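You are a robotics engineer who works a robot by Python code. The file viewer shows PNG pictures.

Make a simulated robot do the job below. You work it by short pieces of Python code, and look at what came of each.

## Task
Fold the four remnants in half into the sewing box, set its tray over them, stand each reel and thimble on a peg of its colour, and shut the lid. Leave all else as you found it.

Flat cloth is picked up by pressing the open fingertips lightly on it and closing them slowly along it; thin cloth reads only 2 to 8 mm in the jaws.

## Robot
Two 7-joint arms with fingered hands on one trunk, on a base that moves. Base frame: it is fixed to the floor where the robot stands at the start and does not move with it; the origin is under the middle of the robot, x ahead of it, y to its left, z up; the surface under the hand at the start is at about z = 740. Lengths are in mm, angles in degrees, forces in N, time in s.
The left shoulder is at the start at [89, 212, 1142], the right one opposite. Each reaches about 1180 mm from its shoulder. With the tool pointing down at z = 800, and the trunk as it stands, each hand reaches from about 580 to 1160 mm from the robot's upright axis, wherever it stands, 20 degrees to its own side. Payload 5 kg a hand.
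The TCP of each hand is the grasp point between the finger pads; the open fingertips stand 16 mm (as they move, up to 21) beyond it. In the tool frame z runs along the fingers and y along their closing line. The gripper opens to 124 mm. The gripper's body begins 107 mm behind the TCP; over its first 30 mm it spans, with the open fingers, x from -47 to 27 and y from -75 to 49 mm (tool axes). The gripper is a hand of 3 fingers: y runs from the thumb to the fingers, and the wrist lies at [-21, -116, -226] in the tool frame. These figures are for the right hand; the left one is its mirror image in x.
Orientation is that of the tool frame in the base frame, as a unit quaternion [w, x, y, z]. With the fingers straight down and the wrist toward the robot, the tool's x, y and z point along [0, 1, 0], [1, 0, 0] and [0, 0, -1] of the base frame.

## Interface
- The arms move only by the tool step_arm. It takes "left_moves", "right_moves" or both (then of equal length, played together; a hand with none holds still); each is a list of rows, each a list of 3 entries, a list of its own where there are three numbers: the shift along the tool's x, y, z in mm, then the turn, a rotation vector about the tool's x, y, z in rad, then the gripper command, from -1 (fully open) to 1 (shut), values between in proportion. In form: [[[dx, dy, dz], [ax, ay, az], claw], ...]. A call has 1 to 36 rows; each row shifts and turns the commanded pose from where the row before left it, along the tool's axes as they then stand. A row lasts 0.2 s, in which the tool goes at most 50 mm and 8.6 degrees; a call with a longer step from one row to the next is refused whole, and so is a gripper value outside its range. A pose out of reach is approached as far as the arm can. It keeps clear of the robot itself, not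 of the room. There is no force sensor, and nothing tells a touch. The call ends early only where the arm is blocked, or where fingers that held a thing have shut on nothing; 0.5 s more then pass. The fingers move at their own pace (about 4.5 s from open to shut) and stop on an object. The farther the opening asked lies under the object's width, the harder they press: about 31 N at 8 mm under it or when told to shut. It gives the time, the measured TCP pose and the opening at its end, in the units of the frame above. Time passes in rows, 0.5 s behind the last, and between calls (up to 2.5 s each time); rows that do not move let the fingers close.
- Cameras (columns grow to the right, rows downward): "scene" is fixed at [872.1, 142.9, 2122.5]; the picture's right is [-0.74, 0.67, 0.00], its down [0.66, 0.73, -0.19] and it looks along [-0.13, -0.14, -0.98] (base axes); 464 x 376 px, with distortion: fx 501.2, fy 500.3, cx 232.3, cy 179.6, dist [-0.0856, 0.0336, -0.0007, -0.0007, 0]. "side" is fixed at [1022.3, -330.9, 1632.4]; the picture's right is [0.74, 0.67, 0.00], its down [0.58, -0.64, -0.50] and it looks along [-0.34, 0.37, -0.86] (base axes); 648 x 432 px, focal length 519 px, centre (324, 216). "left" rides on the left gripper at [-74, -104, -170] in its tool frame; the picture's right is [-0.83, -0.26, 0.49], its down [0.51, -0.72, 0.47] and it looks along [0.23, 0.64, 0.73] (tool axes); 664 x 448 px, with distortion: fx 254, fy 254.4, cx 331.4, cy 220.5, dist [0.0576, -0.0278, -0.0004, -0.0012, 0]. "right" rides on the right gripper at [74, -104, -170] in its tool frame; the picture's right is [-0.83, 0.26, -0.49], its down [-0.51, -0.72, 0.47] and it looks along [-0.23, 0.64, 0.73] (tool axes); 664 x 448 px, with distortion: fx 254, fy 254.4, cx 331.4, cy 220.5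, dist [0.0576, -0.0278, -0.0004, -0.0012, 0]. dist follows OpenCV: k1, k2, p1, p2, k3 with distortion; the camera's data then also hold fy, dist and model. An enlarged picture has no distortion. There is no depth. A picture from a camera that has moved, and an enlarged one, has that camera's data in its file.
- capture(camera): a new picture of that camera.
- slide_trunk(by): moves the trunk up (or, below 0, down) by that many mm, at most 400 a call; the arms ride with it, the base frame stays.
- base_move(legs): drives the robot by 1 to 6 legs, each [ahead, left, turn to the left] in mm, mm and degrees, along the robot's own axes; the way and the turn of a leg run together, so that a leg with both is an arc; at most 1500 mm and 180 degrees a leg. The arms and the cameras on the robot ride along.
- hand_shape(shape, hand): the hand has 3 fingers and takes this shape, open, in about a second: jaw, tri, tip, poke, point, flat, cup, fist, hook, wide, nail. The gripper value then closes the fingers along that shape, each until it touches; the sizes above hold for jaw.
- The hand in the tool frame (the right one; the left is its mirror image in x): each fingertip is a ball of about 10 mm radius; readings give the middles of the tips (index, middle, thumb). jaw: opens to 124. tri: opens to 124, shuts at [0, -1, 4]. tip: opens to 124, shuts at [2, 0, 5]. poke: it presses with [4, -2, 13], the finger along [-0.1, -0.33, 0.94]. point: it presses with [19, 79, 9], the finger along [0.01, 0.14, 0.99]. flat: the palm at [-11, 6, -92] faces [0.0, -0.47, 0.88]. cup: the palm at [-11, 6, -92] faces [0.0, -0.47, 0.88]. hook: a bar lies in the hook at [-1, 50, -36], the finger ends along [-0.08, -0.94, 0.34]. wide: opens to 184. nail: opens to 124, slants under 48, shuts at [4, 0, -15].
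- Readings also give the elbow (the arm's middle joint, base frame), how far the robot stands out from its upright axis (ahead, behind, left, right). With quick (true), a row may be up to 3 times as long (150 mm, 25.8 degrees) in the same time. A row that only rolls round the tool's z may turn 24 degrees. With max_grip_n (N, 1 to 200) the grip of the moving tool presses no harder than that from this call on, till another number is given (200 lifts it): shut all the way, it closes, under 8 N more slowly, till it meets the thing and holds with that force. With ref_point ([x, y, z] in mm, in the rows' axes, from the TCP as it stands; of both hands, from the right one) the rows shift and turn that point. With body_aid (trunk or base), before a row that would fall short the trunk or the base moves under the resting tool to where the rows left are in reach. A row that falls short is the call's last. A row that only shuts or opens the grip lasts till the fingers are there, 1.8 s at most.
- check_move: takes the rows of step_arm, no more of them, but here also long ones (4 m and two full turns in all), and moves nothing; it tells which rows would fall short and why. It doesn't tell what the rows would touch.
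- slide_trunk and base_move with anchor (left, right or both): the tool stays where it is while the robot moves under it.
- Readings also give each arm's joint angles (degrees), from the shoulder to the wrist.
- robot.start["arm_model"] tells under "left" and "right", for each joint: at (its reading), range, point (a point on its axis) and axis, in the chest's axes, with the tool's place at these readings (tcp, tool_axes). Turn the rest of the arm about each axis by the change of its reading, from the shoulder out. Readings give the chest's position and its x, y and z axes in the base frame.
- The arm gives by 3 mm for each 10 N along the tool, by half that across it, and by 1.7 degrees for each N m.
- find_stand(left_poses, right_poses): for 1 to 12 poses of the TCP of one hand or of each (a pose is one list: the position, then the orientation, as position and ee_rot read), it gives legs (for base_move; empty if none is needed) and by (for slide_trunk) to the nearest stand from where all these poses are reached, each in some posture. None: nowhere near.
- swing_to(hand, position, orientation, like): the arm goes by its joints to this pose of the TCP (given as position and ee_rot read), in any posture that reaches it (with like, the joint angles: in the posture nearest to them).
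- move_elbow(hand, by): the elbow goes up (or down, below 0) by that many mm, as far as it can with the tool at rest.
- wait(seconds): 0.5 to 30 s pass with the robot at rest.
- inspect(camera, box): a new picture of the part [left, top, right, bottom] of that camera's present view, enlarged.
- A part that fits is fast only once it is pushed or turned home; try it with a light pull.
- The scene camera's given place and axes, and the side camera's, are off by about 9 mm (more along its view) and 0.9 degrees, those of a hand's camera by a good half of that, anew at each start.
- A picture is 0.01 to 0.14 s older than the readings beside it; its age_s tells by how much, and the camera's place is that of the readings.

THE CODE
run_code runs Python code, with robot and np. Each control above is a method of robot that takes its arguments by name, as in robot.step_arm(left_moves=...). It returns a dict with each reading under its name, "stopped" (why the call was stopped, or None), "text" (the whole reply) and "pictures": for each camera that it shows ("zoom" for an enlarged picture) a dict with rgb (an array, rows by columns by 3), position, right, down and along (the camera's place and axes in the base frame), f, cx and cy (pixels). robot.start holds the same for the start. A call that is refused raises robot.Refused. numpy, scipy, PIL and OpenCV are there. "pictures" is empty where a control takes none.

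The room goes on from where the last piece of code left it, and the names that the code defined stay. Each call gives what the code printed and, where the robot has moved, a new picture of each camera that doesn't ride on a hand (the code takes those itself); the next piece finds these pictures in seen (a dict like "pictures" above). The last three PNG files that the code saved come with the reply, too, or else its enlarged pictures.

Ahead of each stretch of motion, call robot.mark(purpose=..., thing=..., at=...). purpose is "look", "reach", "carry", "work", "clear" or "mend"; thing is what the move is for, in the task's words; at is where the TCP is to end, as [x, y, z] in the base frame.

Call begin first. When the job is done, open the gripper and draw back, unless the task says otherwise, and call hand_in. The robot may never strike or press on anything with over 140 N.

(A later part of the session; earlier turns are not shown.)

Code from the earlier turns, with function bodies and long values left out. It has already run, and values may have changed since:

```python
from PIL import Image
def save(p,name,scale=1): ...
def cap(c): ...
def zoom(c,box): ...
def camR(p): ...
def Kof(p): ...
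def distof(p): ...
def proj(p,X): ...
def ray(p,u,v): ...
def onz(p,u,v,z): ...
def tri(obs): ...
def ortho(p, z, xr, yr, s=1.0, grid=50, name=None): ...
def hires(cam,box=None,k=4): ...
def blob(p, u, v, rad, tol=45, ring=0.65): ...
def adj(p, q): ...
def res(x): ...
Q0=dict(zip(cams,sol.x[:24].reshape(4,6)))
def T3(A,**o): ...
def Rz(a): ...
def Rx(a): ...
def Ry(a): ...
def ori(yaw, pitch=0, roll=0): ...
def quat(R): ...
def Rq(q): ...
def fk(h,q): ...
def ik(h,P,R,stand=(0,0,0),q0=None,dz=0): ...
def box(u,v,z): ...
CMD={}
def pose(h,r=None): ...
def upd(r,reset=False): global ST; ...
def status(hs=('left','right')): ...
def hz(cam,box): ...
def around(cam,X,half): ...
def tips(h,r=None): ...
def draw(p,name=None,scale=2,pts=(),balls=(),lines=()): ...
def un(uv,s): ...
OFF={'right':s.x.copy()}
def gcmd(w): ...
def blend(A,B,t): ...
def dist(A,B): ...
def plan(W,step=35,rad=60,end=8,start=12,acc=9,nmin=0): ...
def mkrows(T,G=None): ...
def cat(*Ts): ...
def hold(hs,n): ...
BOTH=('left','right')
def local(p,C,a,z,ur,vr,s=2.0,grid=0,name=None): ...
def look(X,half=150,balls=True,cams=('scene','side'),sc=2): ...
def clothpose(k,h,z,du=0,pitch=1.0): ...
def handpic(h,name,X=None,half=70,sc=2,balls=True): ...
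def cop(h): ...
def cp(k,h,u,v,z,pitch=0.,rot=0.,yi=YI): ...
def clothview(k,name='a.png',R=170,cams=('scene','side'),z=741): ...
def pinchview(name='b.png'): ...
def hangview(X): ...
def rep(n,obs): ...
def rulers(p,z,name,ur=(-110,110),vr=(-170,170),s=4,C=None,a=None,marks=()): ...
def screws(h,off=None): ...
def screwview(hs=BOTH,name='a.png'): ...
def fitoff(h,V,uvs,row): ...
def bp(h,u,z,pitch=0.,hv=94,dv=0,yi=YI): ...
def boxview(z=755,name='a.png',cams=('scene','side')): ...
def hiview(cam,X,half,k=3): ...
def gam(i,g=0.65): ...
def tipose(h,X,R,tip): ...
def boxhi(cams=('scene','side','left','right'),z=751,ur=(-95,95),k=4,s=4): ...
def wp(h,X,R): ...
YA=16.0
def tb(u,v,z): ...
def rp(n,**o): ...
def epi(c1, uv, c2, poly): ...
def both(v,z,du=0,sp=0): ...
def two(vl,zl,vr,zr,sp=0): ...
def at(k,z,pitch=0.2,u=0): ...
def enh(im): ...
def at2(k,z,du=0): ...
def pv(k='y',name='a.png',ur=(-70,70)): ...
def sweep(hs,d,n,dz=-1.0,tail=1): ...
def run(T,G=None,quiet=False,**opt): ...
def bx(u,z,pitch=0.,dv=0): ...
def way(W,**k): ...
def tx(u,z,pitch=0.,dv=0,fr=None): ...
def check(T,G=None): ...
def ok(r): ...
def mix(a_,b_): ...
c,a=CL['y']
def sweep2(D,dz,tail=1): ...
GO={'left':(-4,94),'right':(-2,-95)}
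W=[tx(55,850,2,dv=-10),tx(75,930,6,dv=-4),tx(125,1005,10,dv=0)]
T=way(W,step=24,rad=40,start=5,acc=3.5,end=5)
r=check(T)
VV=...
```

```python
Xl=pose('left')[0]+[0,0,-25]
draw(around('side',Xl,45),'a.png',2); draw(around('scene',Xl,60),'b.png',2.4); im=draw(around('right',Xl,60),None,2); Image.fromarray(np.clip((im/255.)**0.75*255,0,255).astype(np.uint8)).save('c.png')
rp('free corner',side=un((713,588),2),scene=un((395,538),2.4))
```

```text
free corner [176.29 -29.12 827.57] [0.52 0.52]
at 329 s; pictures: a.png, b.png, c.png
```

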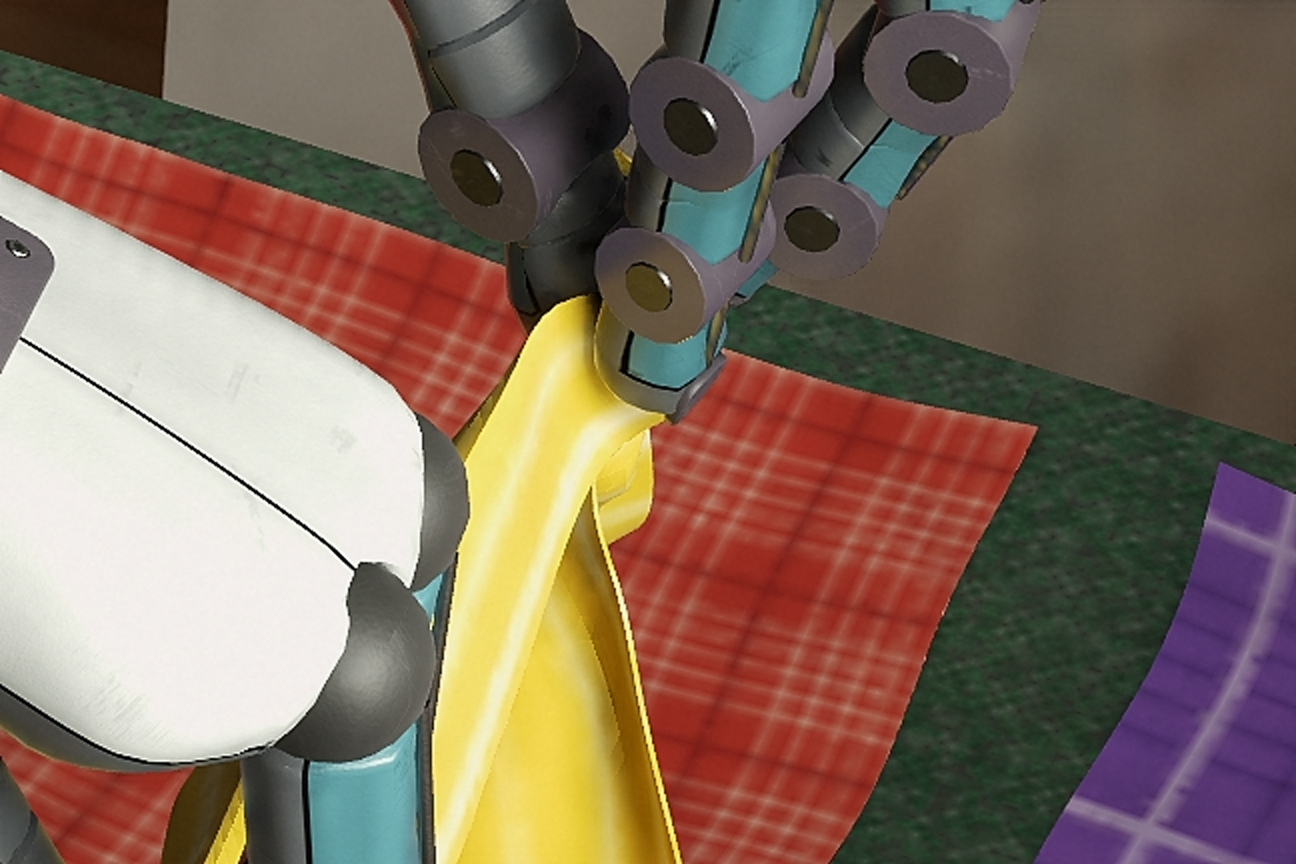

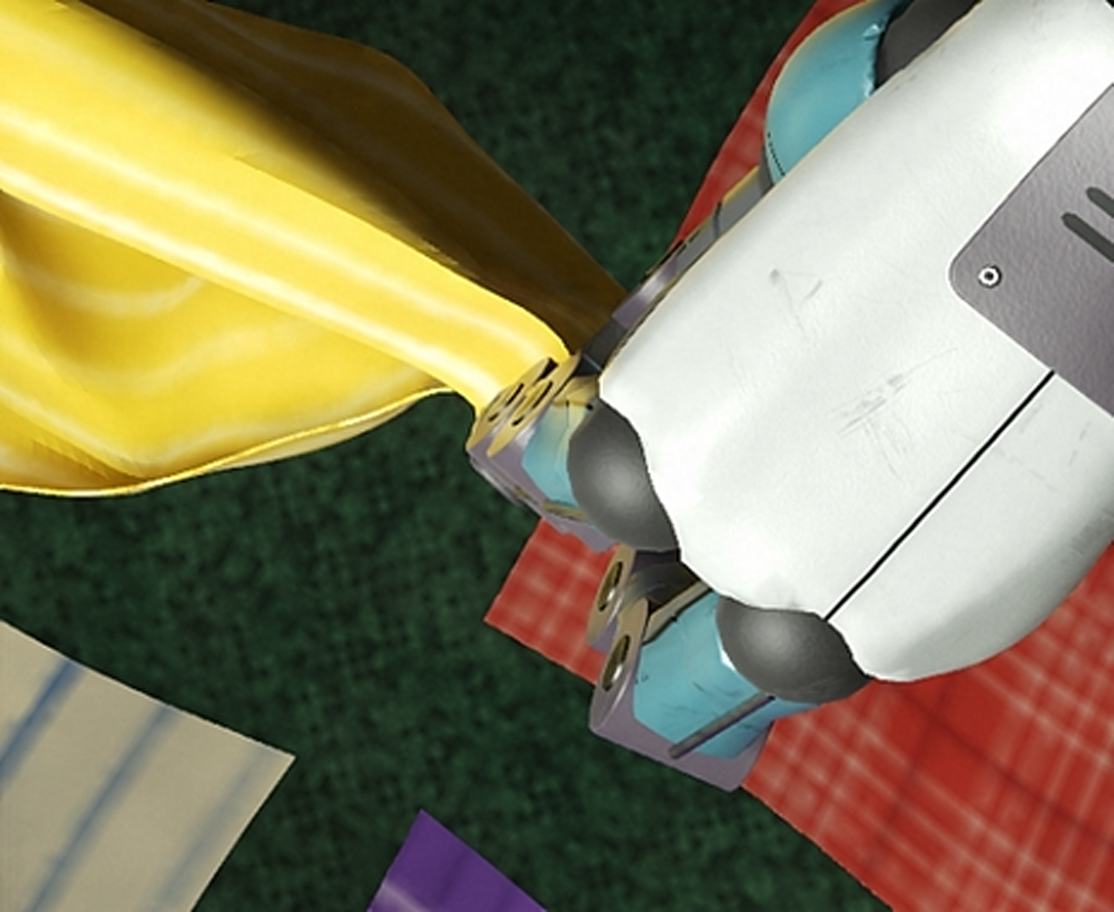

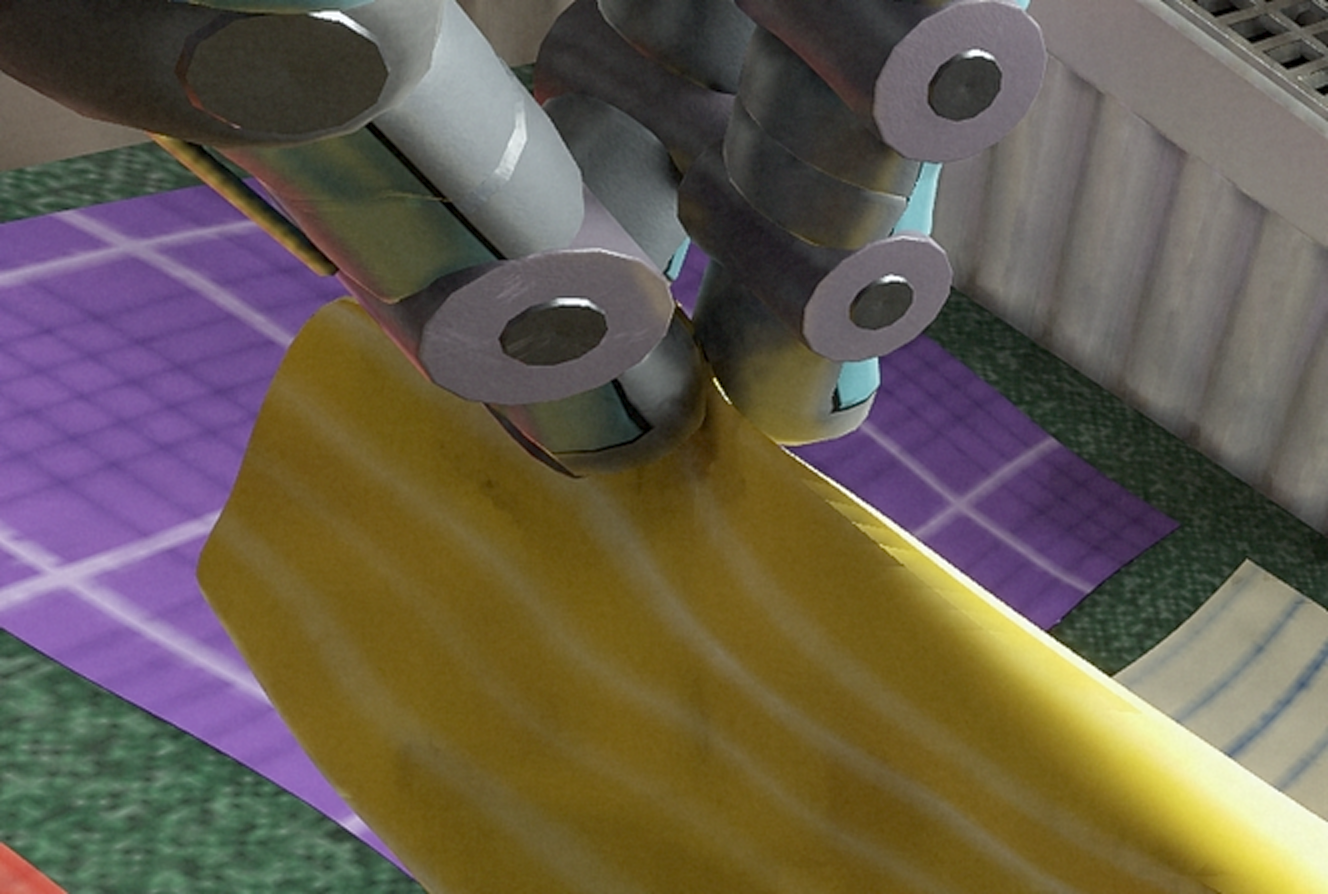

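```python
def gp(h,X,R): return np.array(X,float)-OFF[h]-R[:,1]*GO[h][0],R
def arc(t):
    th=np.radians(90-66*t); Xr=tb(125+15*t,-95+20*t,1005+95*min(1,t*1.15)); Xl=Xr+Rz(YA)@[0,186*np.sin(th),-186*np.cos(th)]
    return {'left':gp('left',Xl,ori(YA-6*(1-t),10,-62*t)),'right':gp('right',Xr,ori(YA+6,10+6*t,-12*t))}
W=[arc(t) for t in np.linspace(0,1,7)[1:]]
T=way(W,step=22,rad=15,start=5,acc=4,end=4); r=check(T)
if ok(r):
    robot.mark(purpose='mend',thing='yellow remnant: free the extra corner',at=W[-1]['left'][0].tolist())
    run(T); X=tb(140,-20,930)
    def look4(X,half=170):
        global VV
        VV={'left':adj(cap('left'),Q0['left']),'right':adj(cap('right'),Q0['right']),'side':around('side',X,half),'scene':around('scene',X,half)}
        Image.fromarray(np.vstack([draw(VV[h],None,1.8) for h in BOTH])).save('a.png'); draw(VV['scene'],'b.png',2.4); draw(VV['side'],'c.png',2)
    look4(X)
```

```text
22 rows: every row is in reach

t 333.9 stopped None base [-53.1, -36.5, 11.4] chest [17.0, -18.9, 1152.2]
  left [636.4 244.5 932.8] meas-cmd [-0.18  0.5  -0.38] rot [-0.08  0.17 -0.13] gap 0.0 tips [[-9.1, 4.4, 4.3], [18.1, 0.9, 4.0], [-0.2, -11.6, 3.8]] q [83.0, 67.0, -60.0, 119.0, 54.0, -16.0, 84.0]
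  right [ 657.   177.2 1101.3] meas-cmd [ 2.17 -1.01 -0.85] rot [-0.14  0.25  0.24] gap 0.0 tips [[8.5, 7.7, 5.7], [-14.6, -4.0, 2.3], [0.1, -5.3, 2.0]] q [115.0, 19.0, -62.0, 113.0, 35.0, -108.0, 56.0]
at 334 s; pictures: scene, side, a.png, b.png, c.png
```

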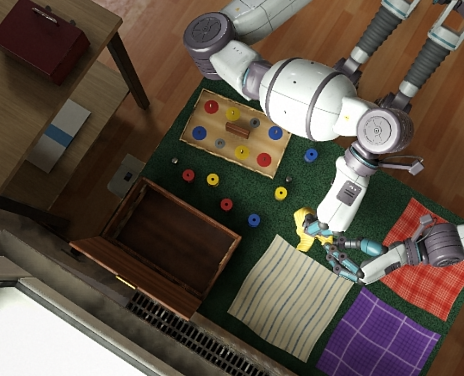

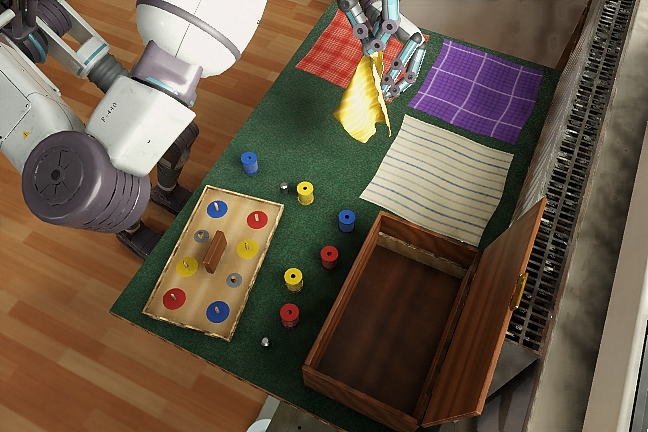

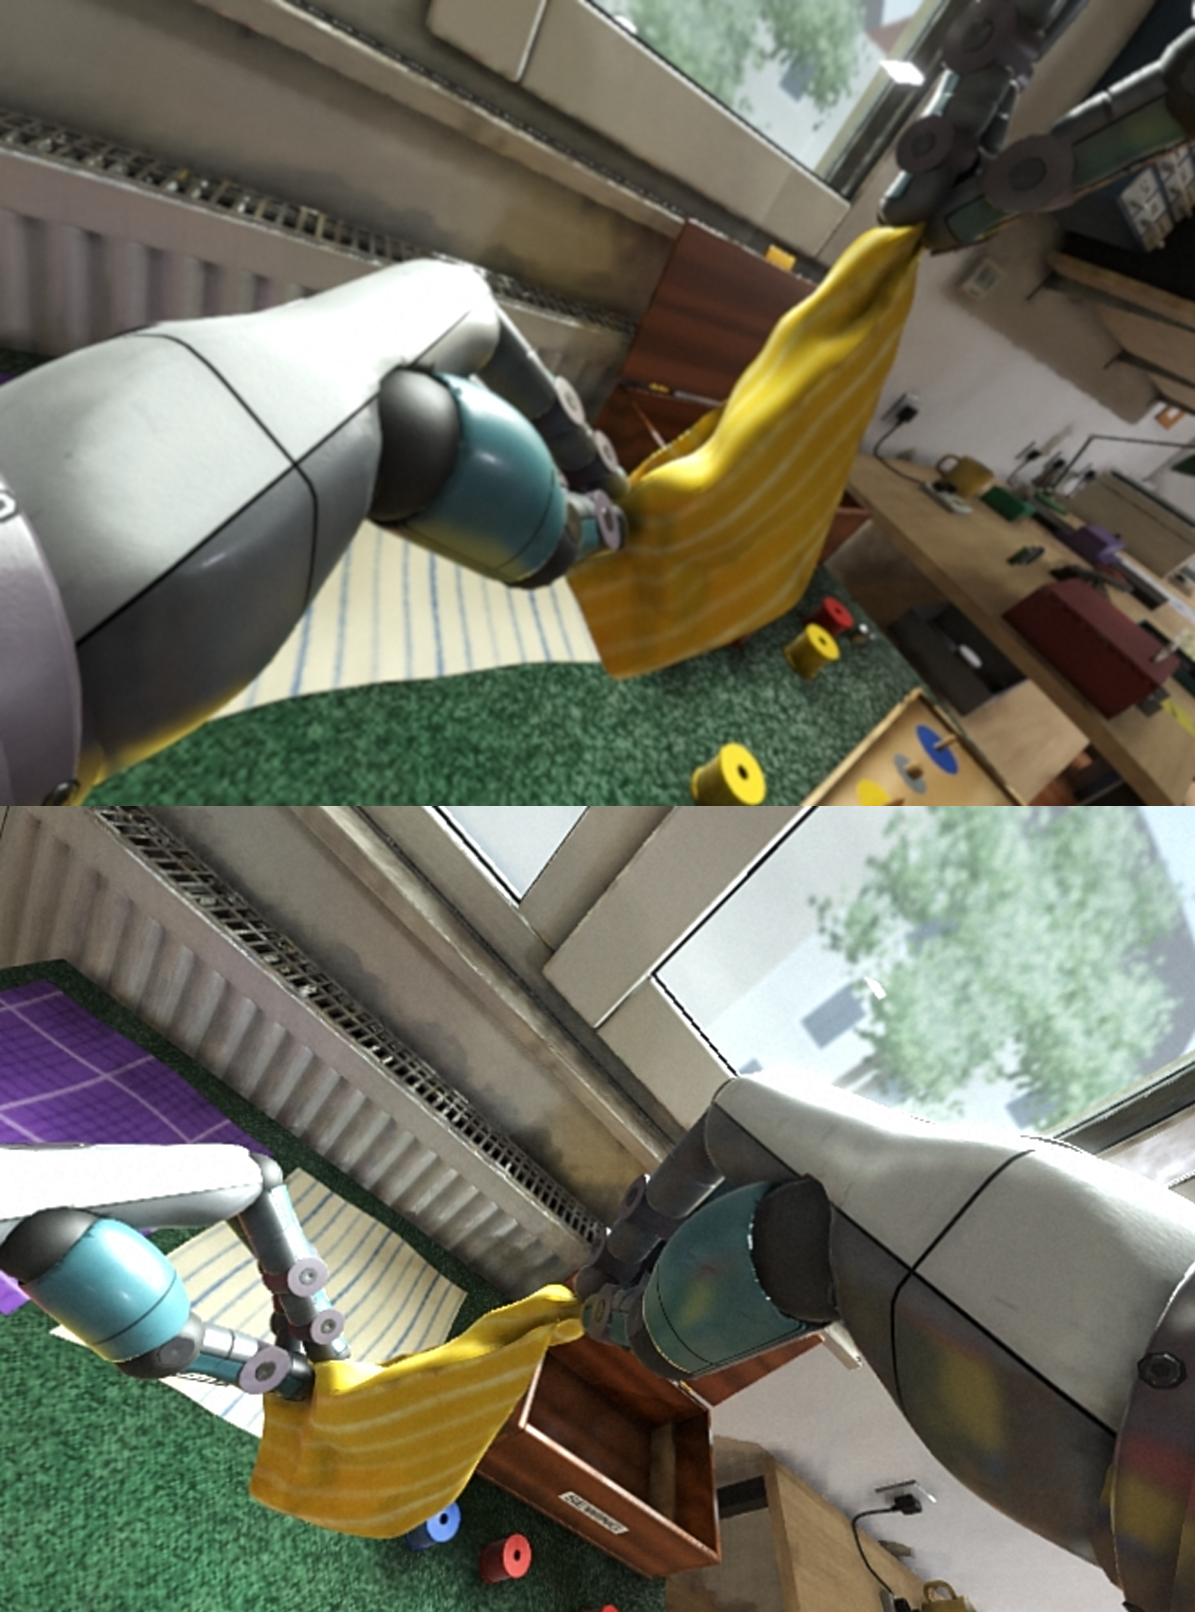

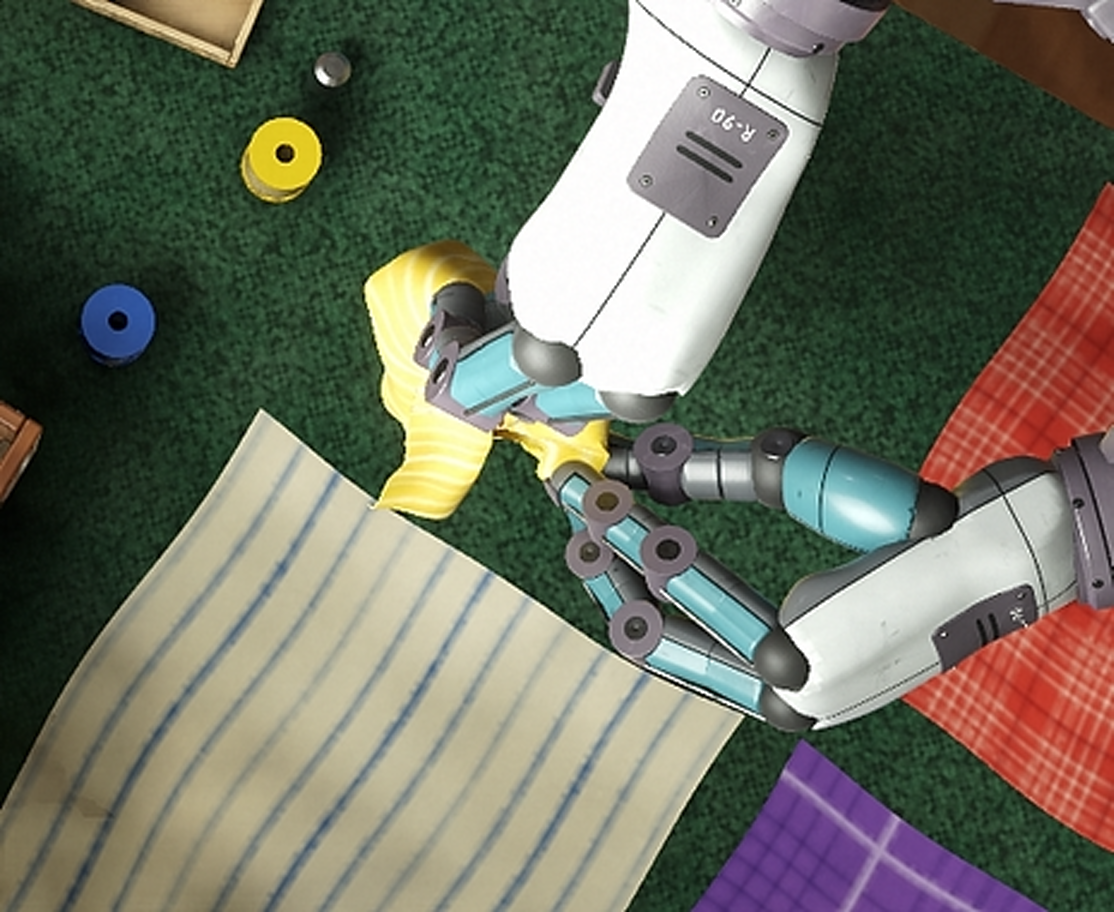

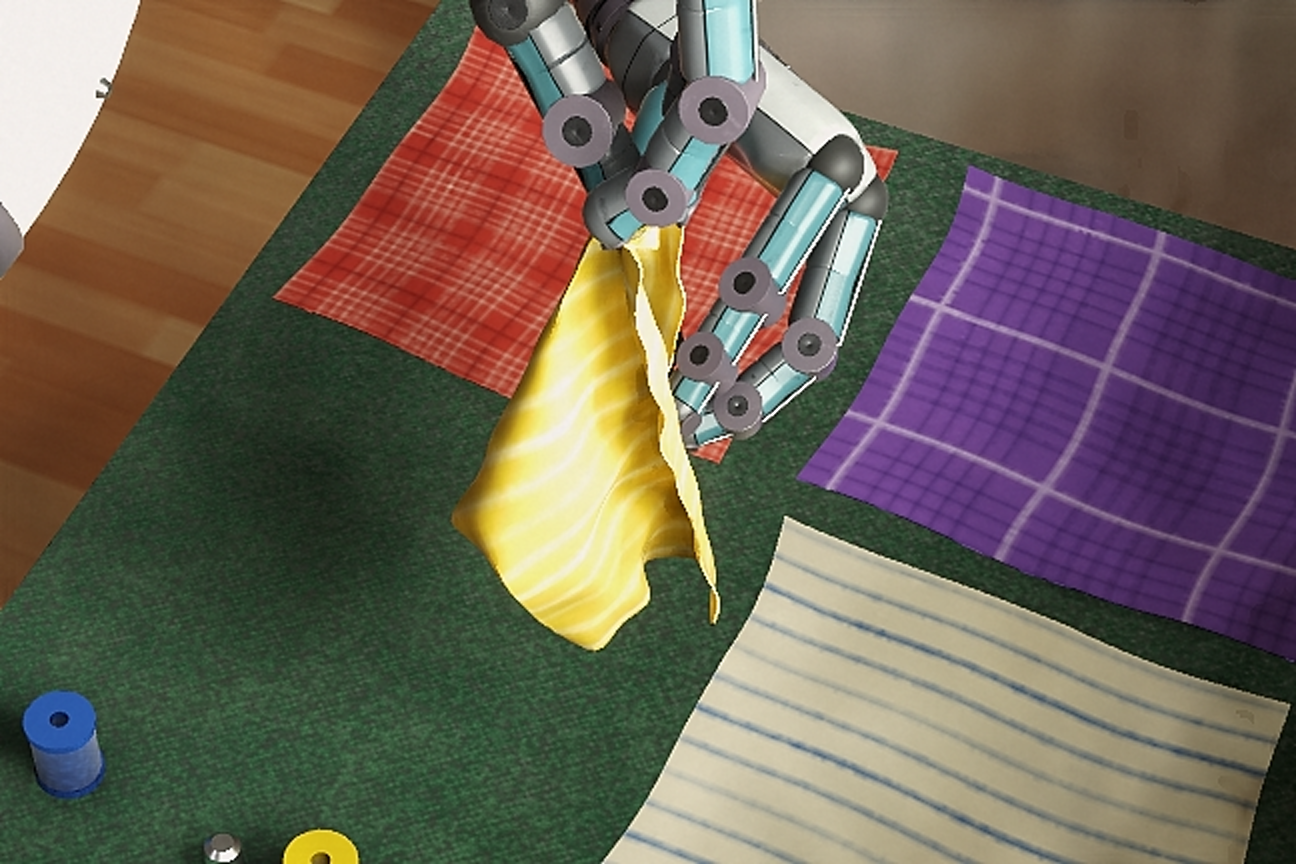

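```python
run(hold(['left'],1),gcmd(40)); look4(X)
```

```text
t 336.3 stopped None base [-53.1, -36.5, 11.4] chest [16.8, -18.8, 1152.3]
  left [636.3 244.6 932.8] meas-cmd [-0.28  0.6  -0.38] rot [-0.08  0.17 -0.13] gap 40.8 tips [[-8.1, 30.0, 4.6], [15.1, 29.9, 5.3], [0.4, -31.4, 4.4]] q [83.0, 67.0, -60.0, 119.0, 54.0, -16.0, 84.0]
at 337 s; pictures: scene, side, a.png, b.png, c.png
```

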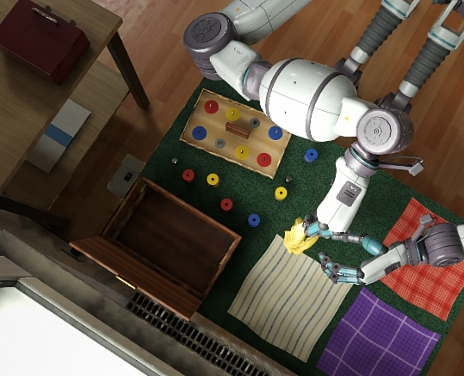

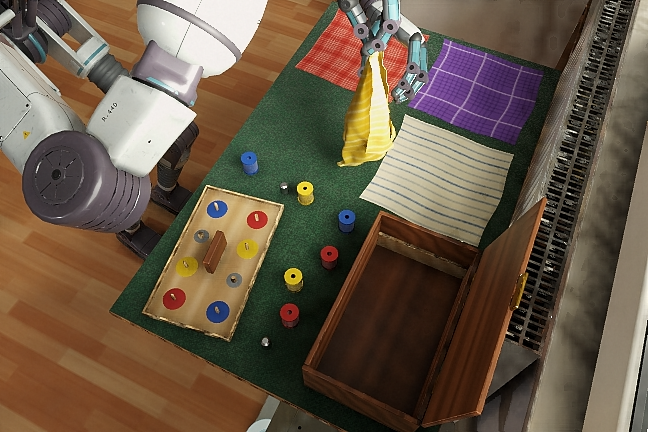

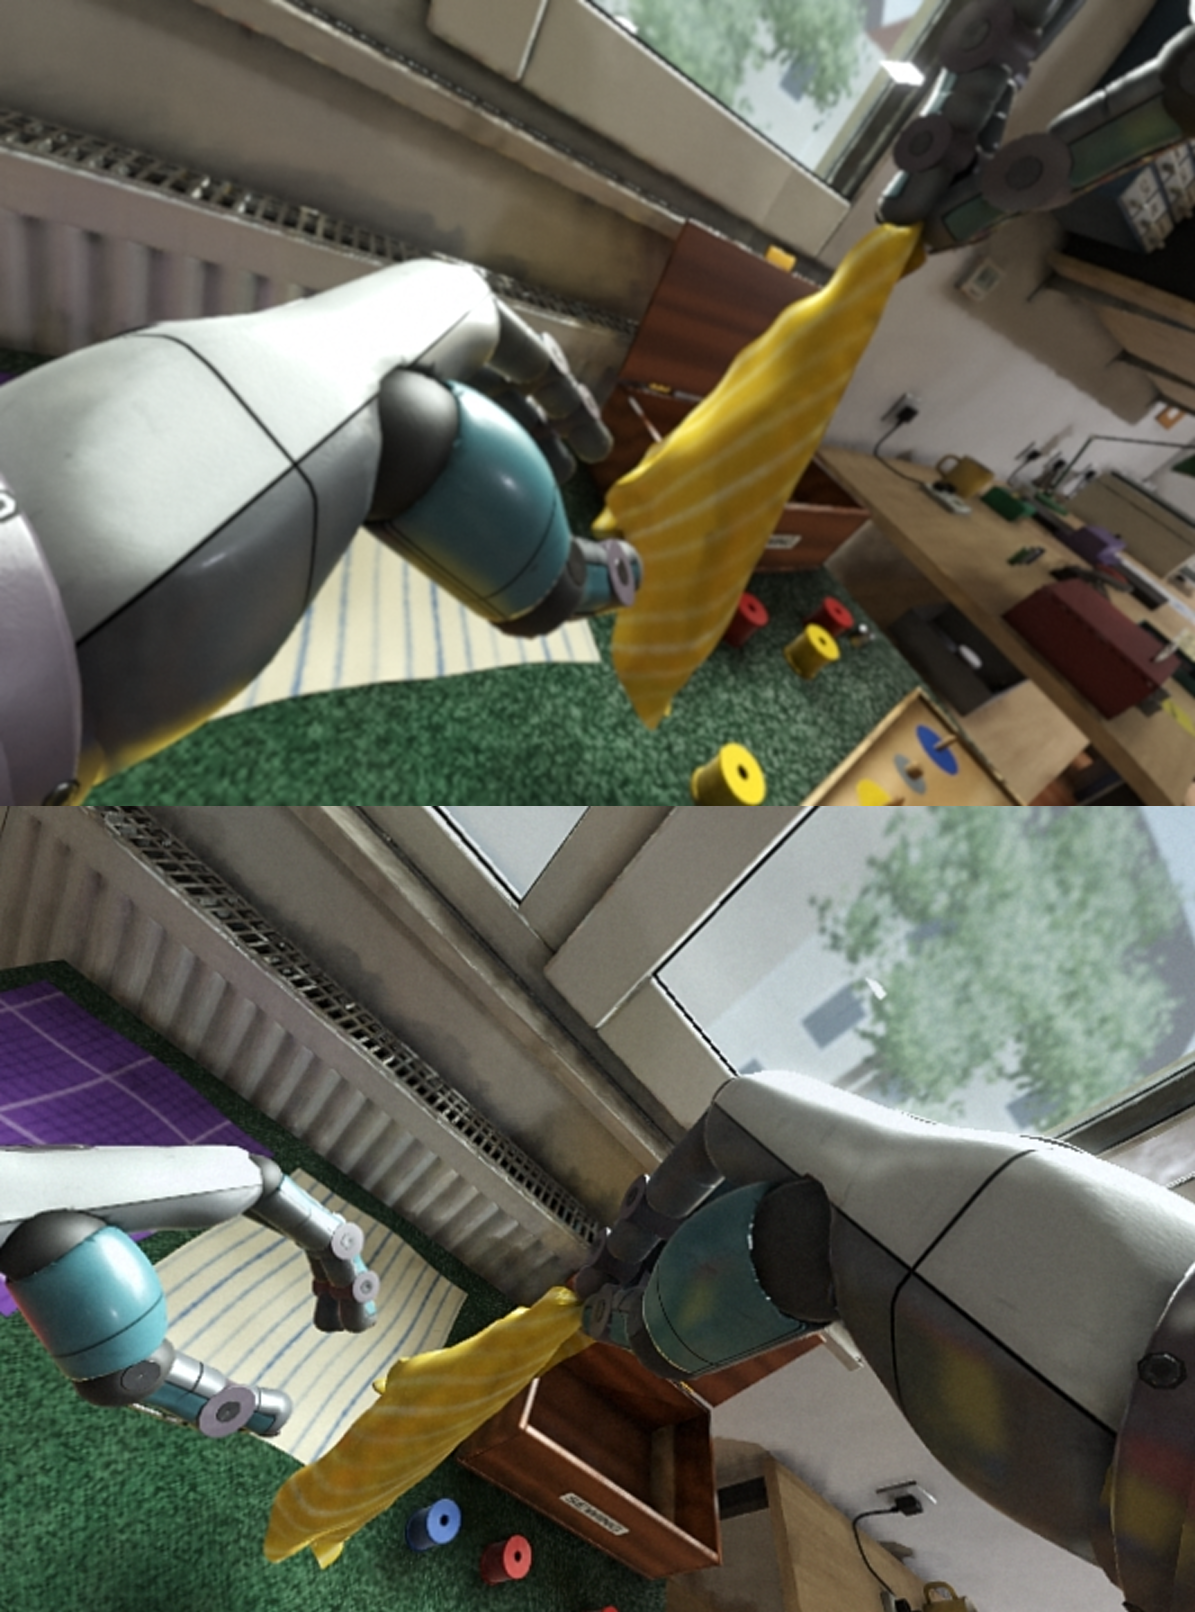

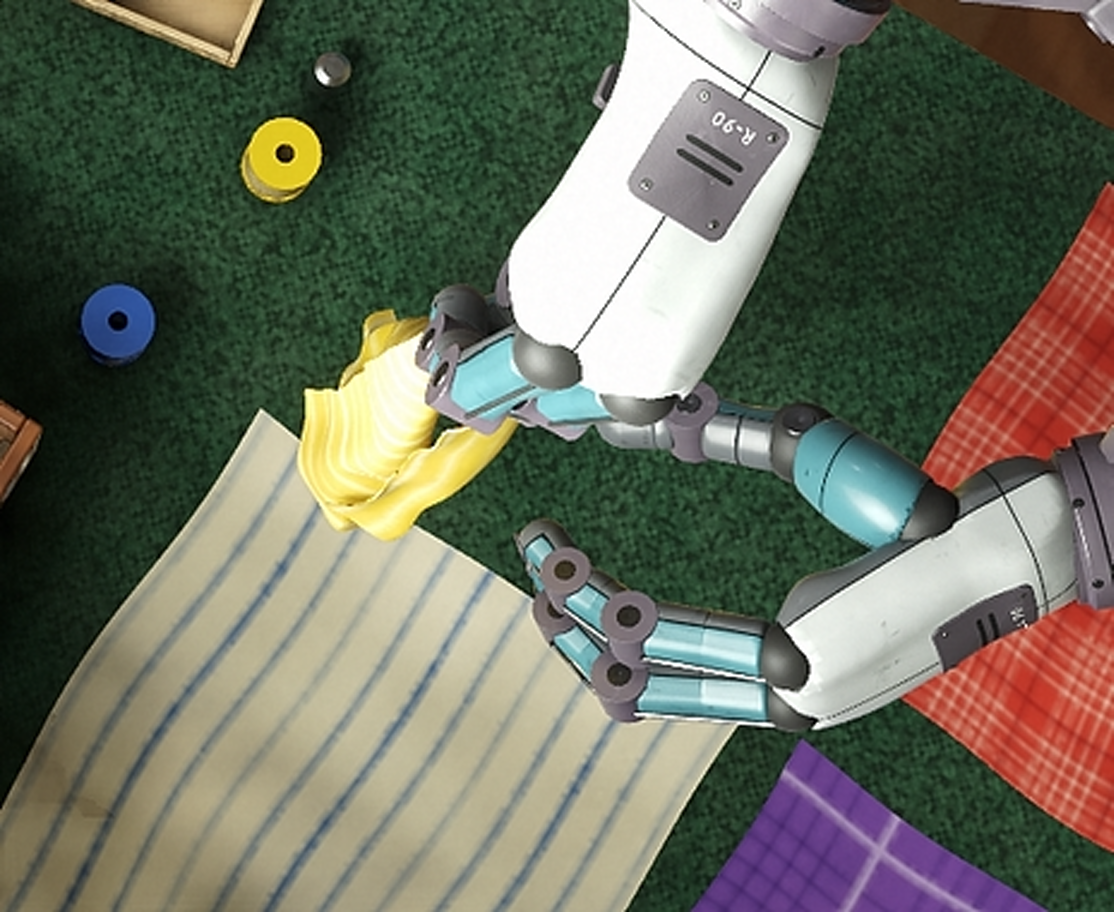

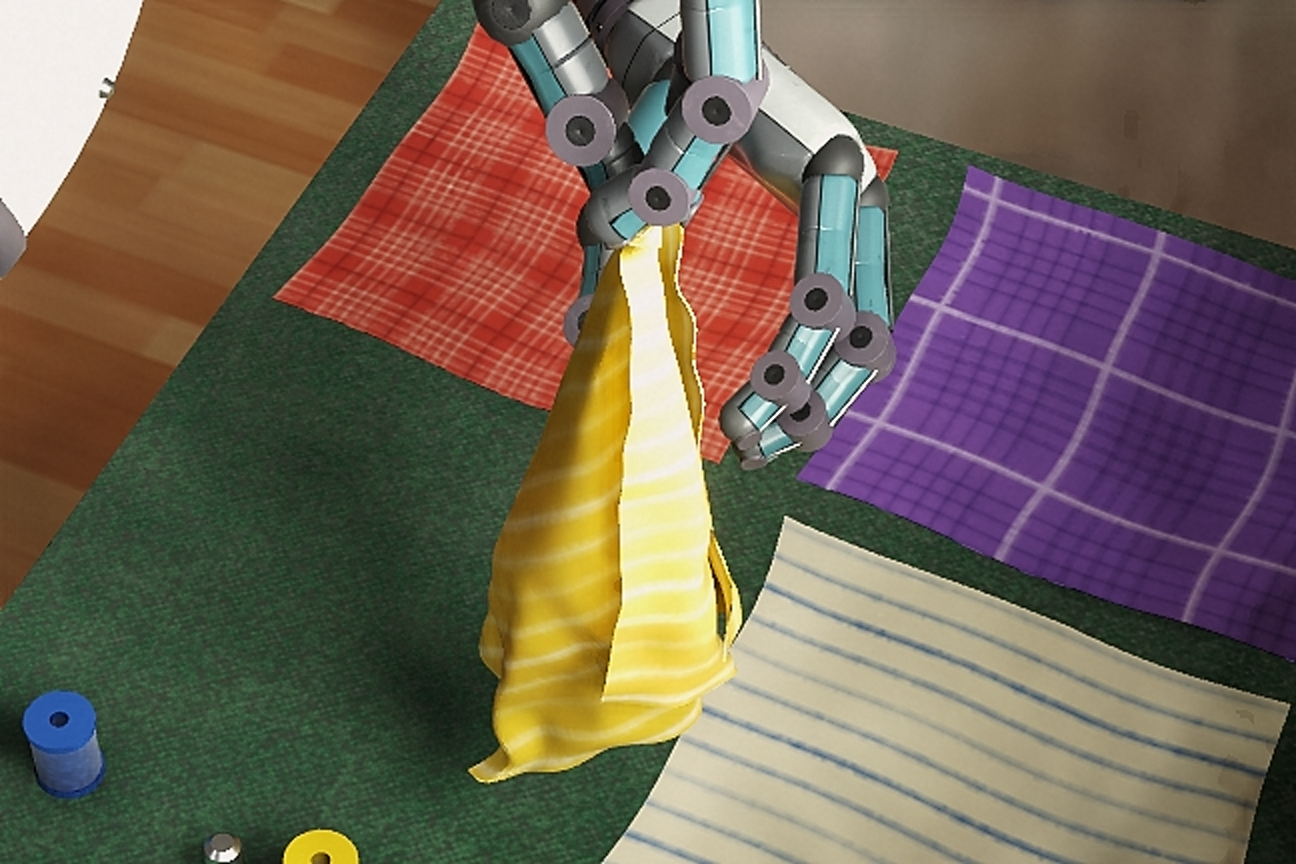

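```python
Xc=tb(175,-40,900)
VV={'left':around('left',Xc,70),'right':around('right',Xc,80),'side':around('side',Xc,70),'scene':around('scene',Xc,75)}
g=lambda im,k=0.8: np.clip((im/255.)**k*255,0,255).astype(np.uint8)
Image.fromarray(np.vstack([g(draw(VV[h],None,1.8)) for h in BOTH])).save('a.png'); Image.fromarray(g(draw(VV['scene'],None,2.4),1.5)).save('b.png'); Image.fromarray(g(draw(VV['side'],None,2),1.5)).save('c.png')
```

```text
at 339 s; pictures: a.png, b.png, c.png
```

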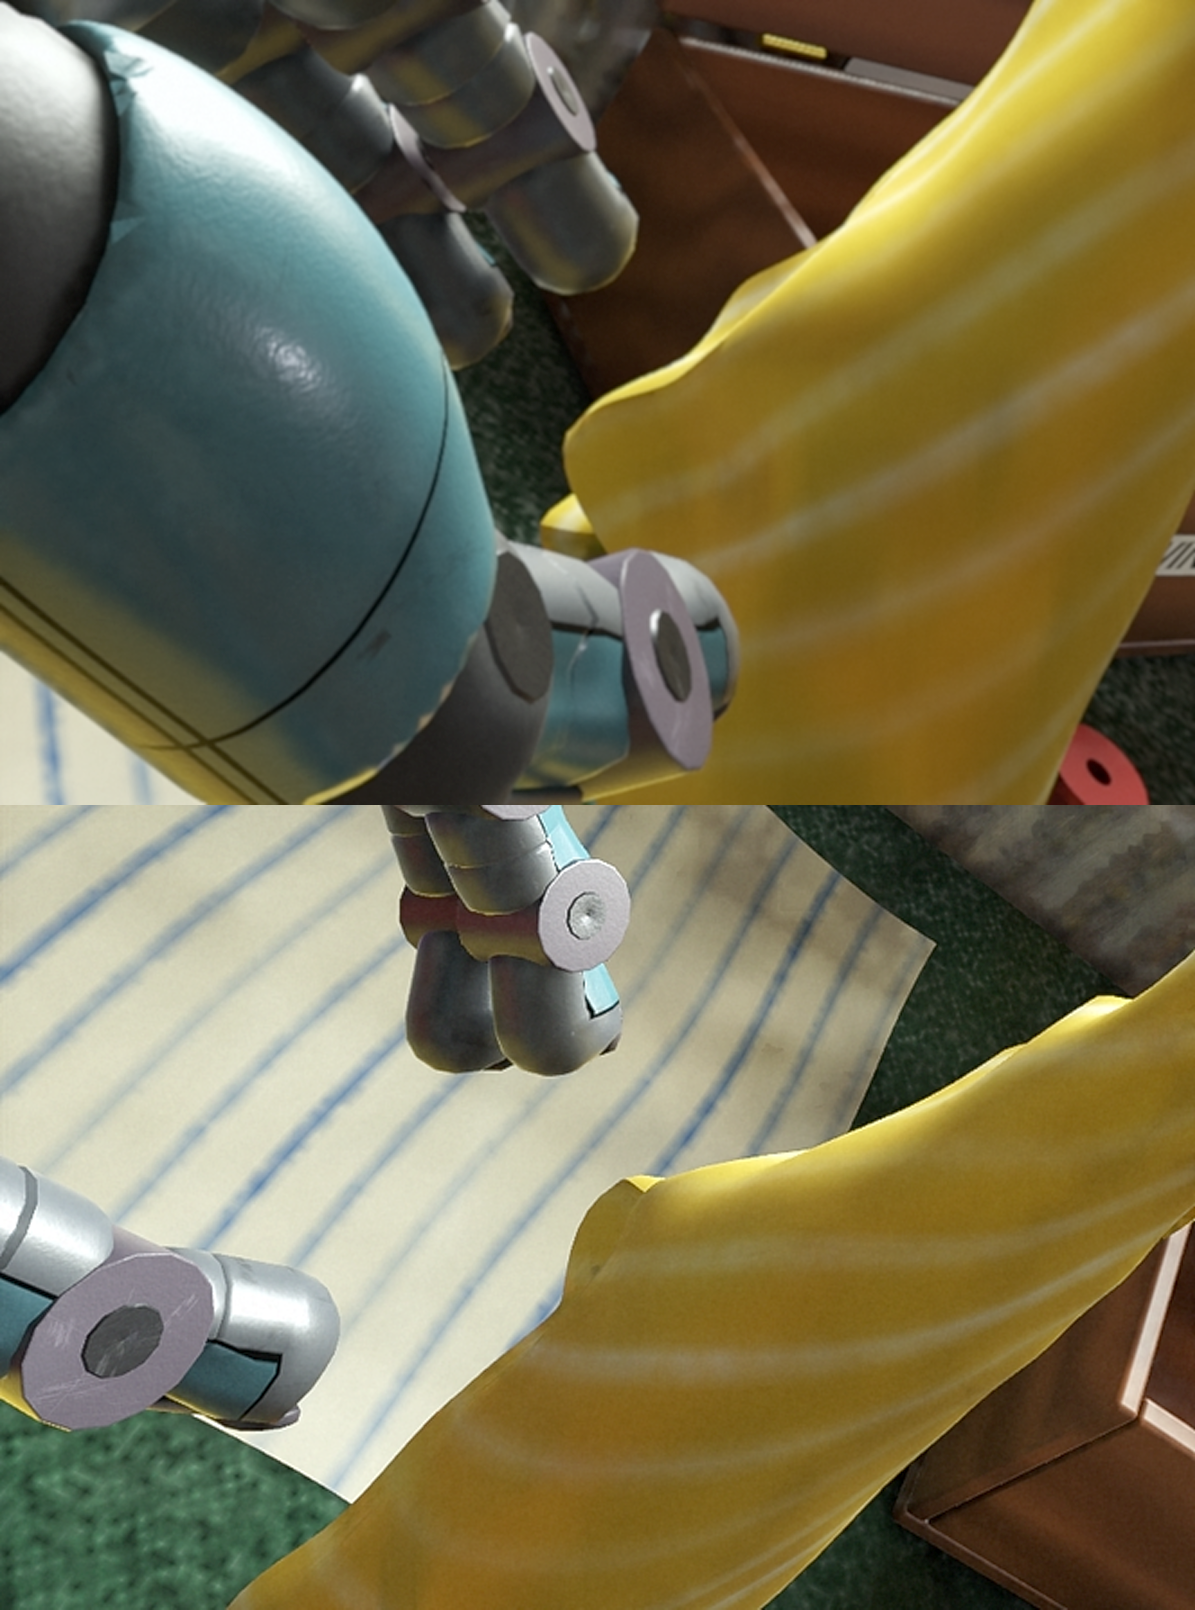

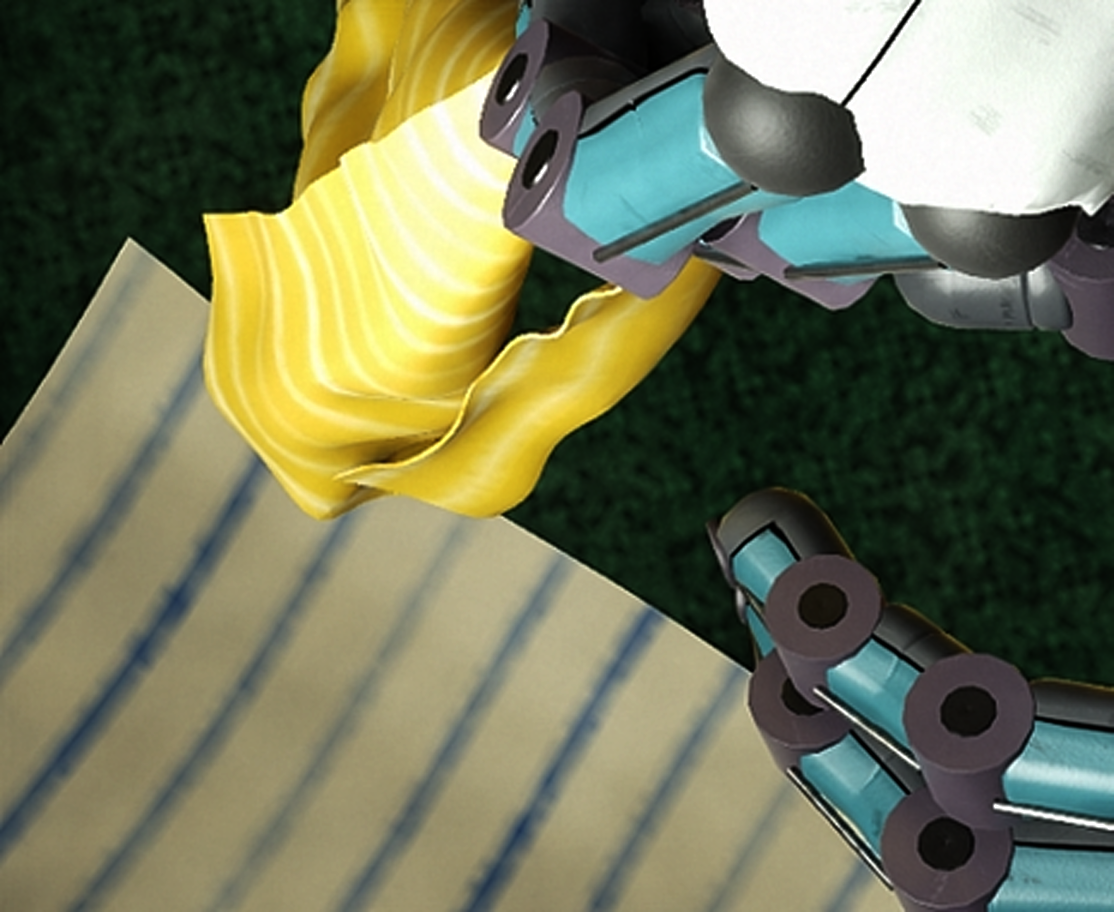

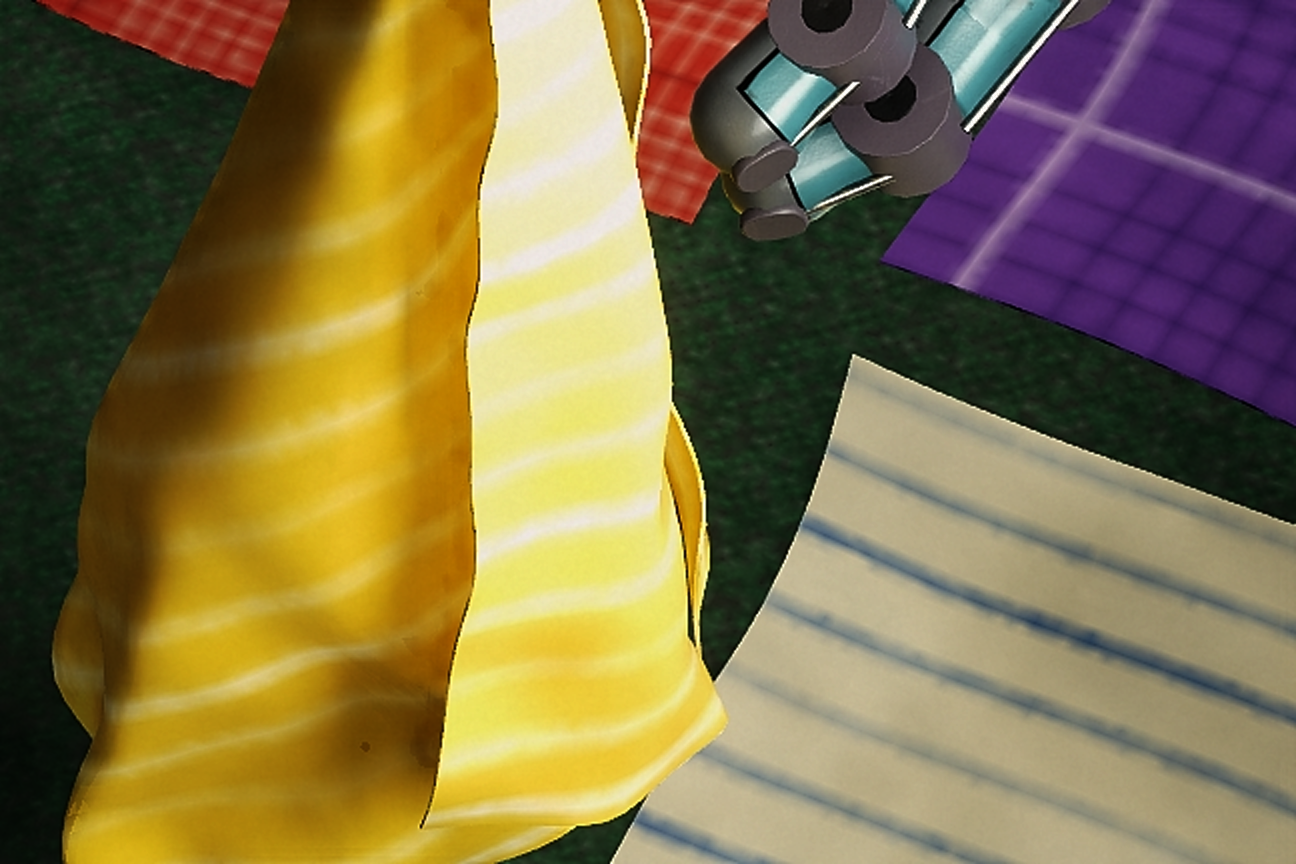

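```python
status()
```

```text
t 336.3 stopped None base [-53.1, -36.5, 11.4] chest [16.8, -18.8, 1152.3]
  left [636.3 244.6 932.8] meas-cmd [-0.28  0.6  -0.38] rot [-0.08  0.17 -0.13] gap 40.8 tips [[-8.1, 30.0, 4.6], [15.1, 29.9, 5.3], [0.4, -31.4, 4.4]] q [83.0, 67.0, -60.0, 119.0, 54.0, -16.0, 84.0]
  right [ 657.4  178.4 1101.2] meas-cmd [ 2.57  0.19 -0.95] rot [0.02 0.28 0.27] gap 0.0 tips [[8.5, 7.7, 5.7], [-14.6, -4.0, 2.3], [0.1, -5.3, 2.0]] q [115.0, 19.0, -62.0, 113.0, 35.0, -108.0, 56.0]
at 339 s; pictures: none, as the robot has not moved
```

```python
look4(tb(160,-50,930),190)
```

```text
at 341 s; pictures: a.png, b.png, c.png
```

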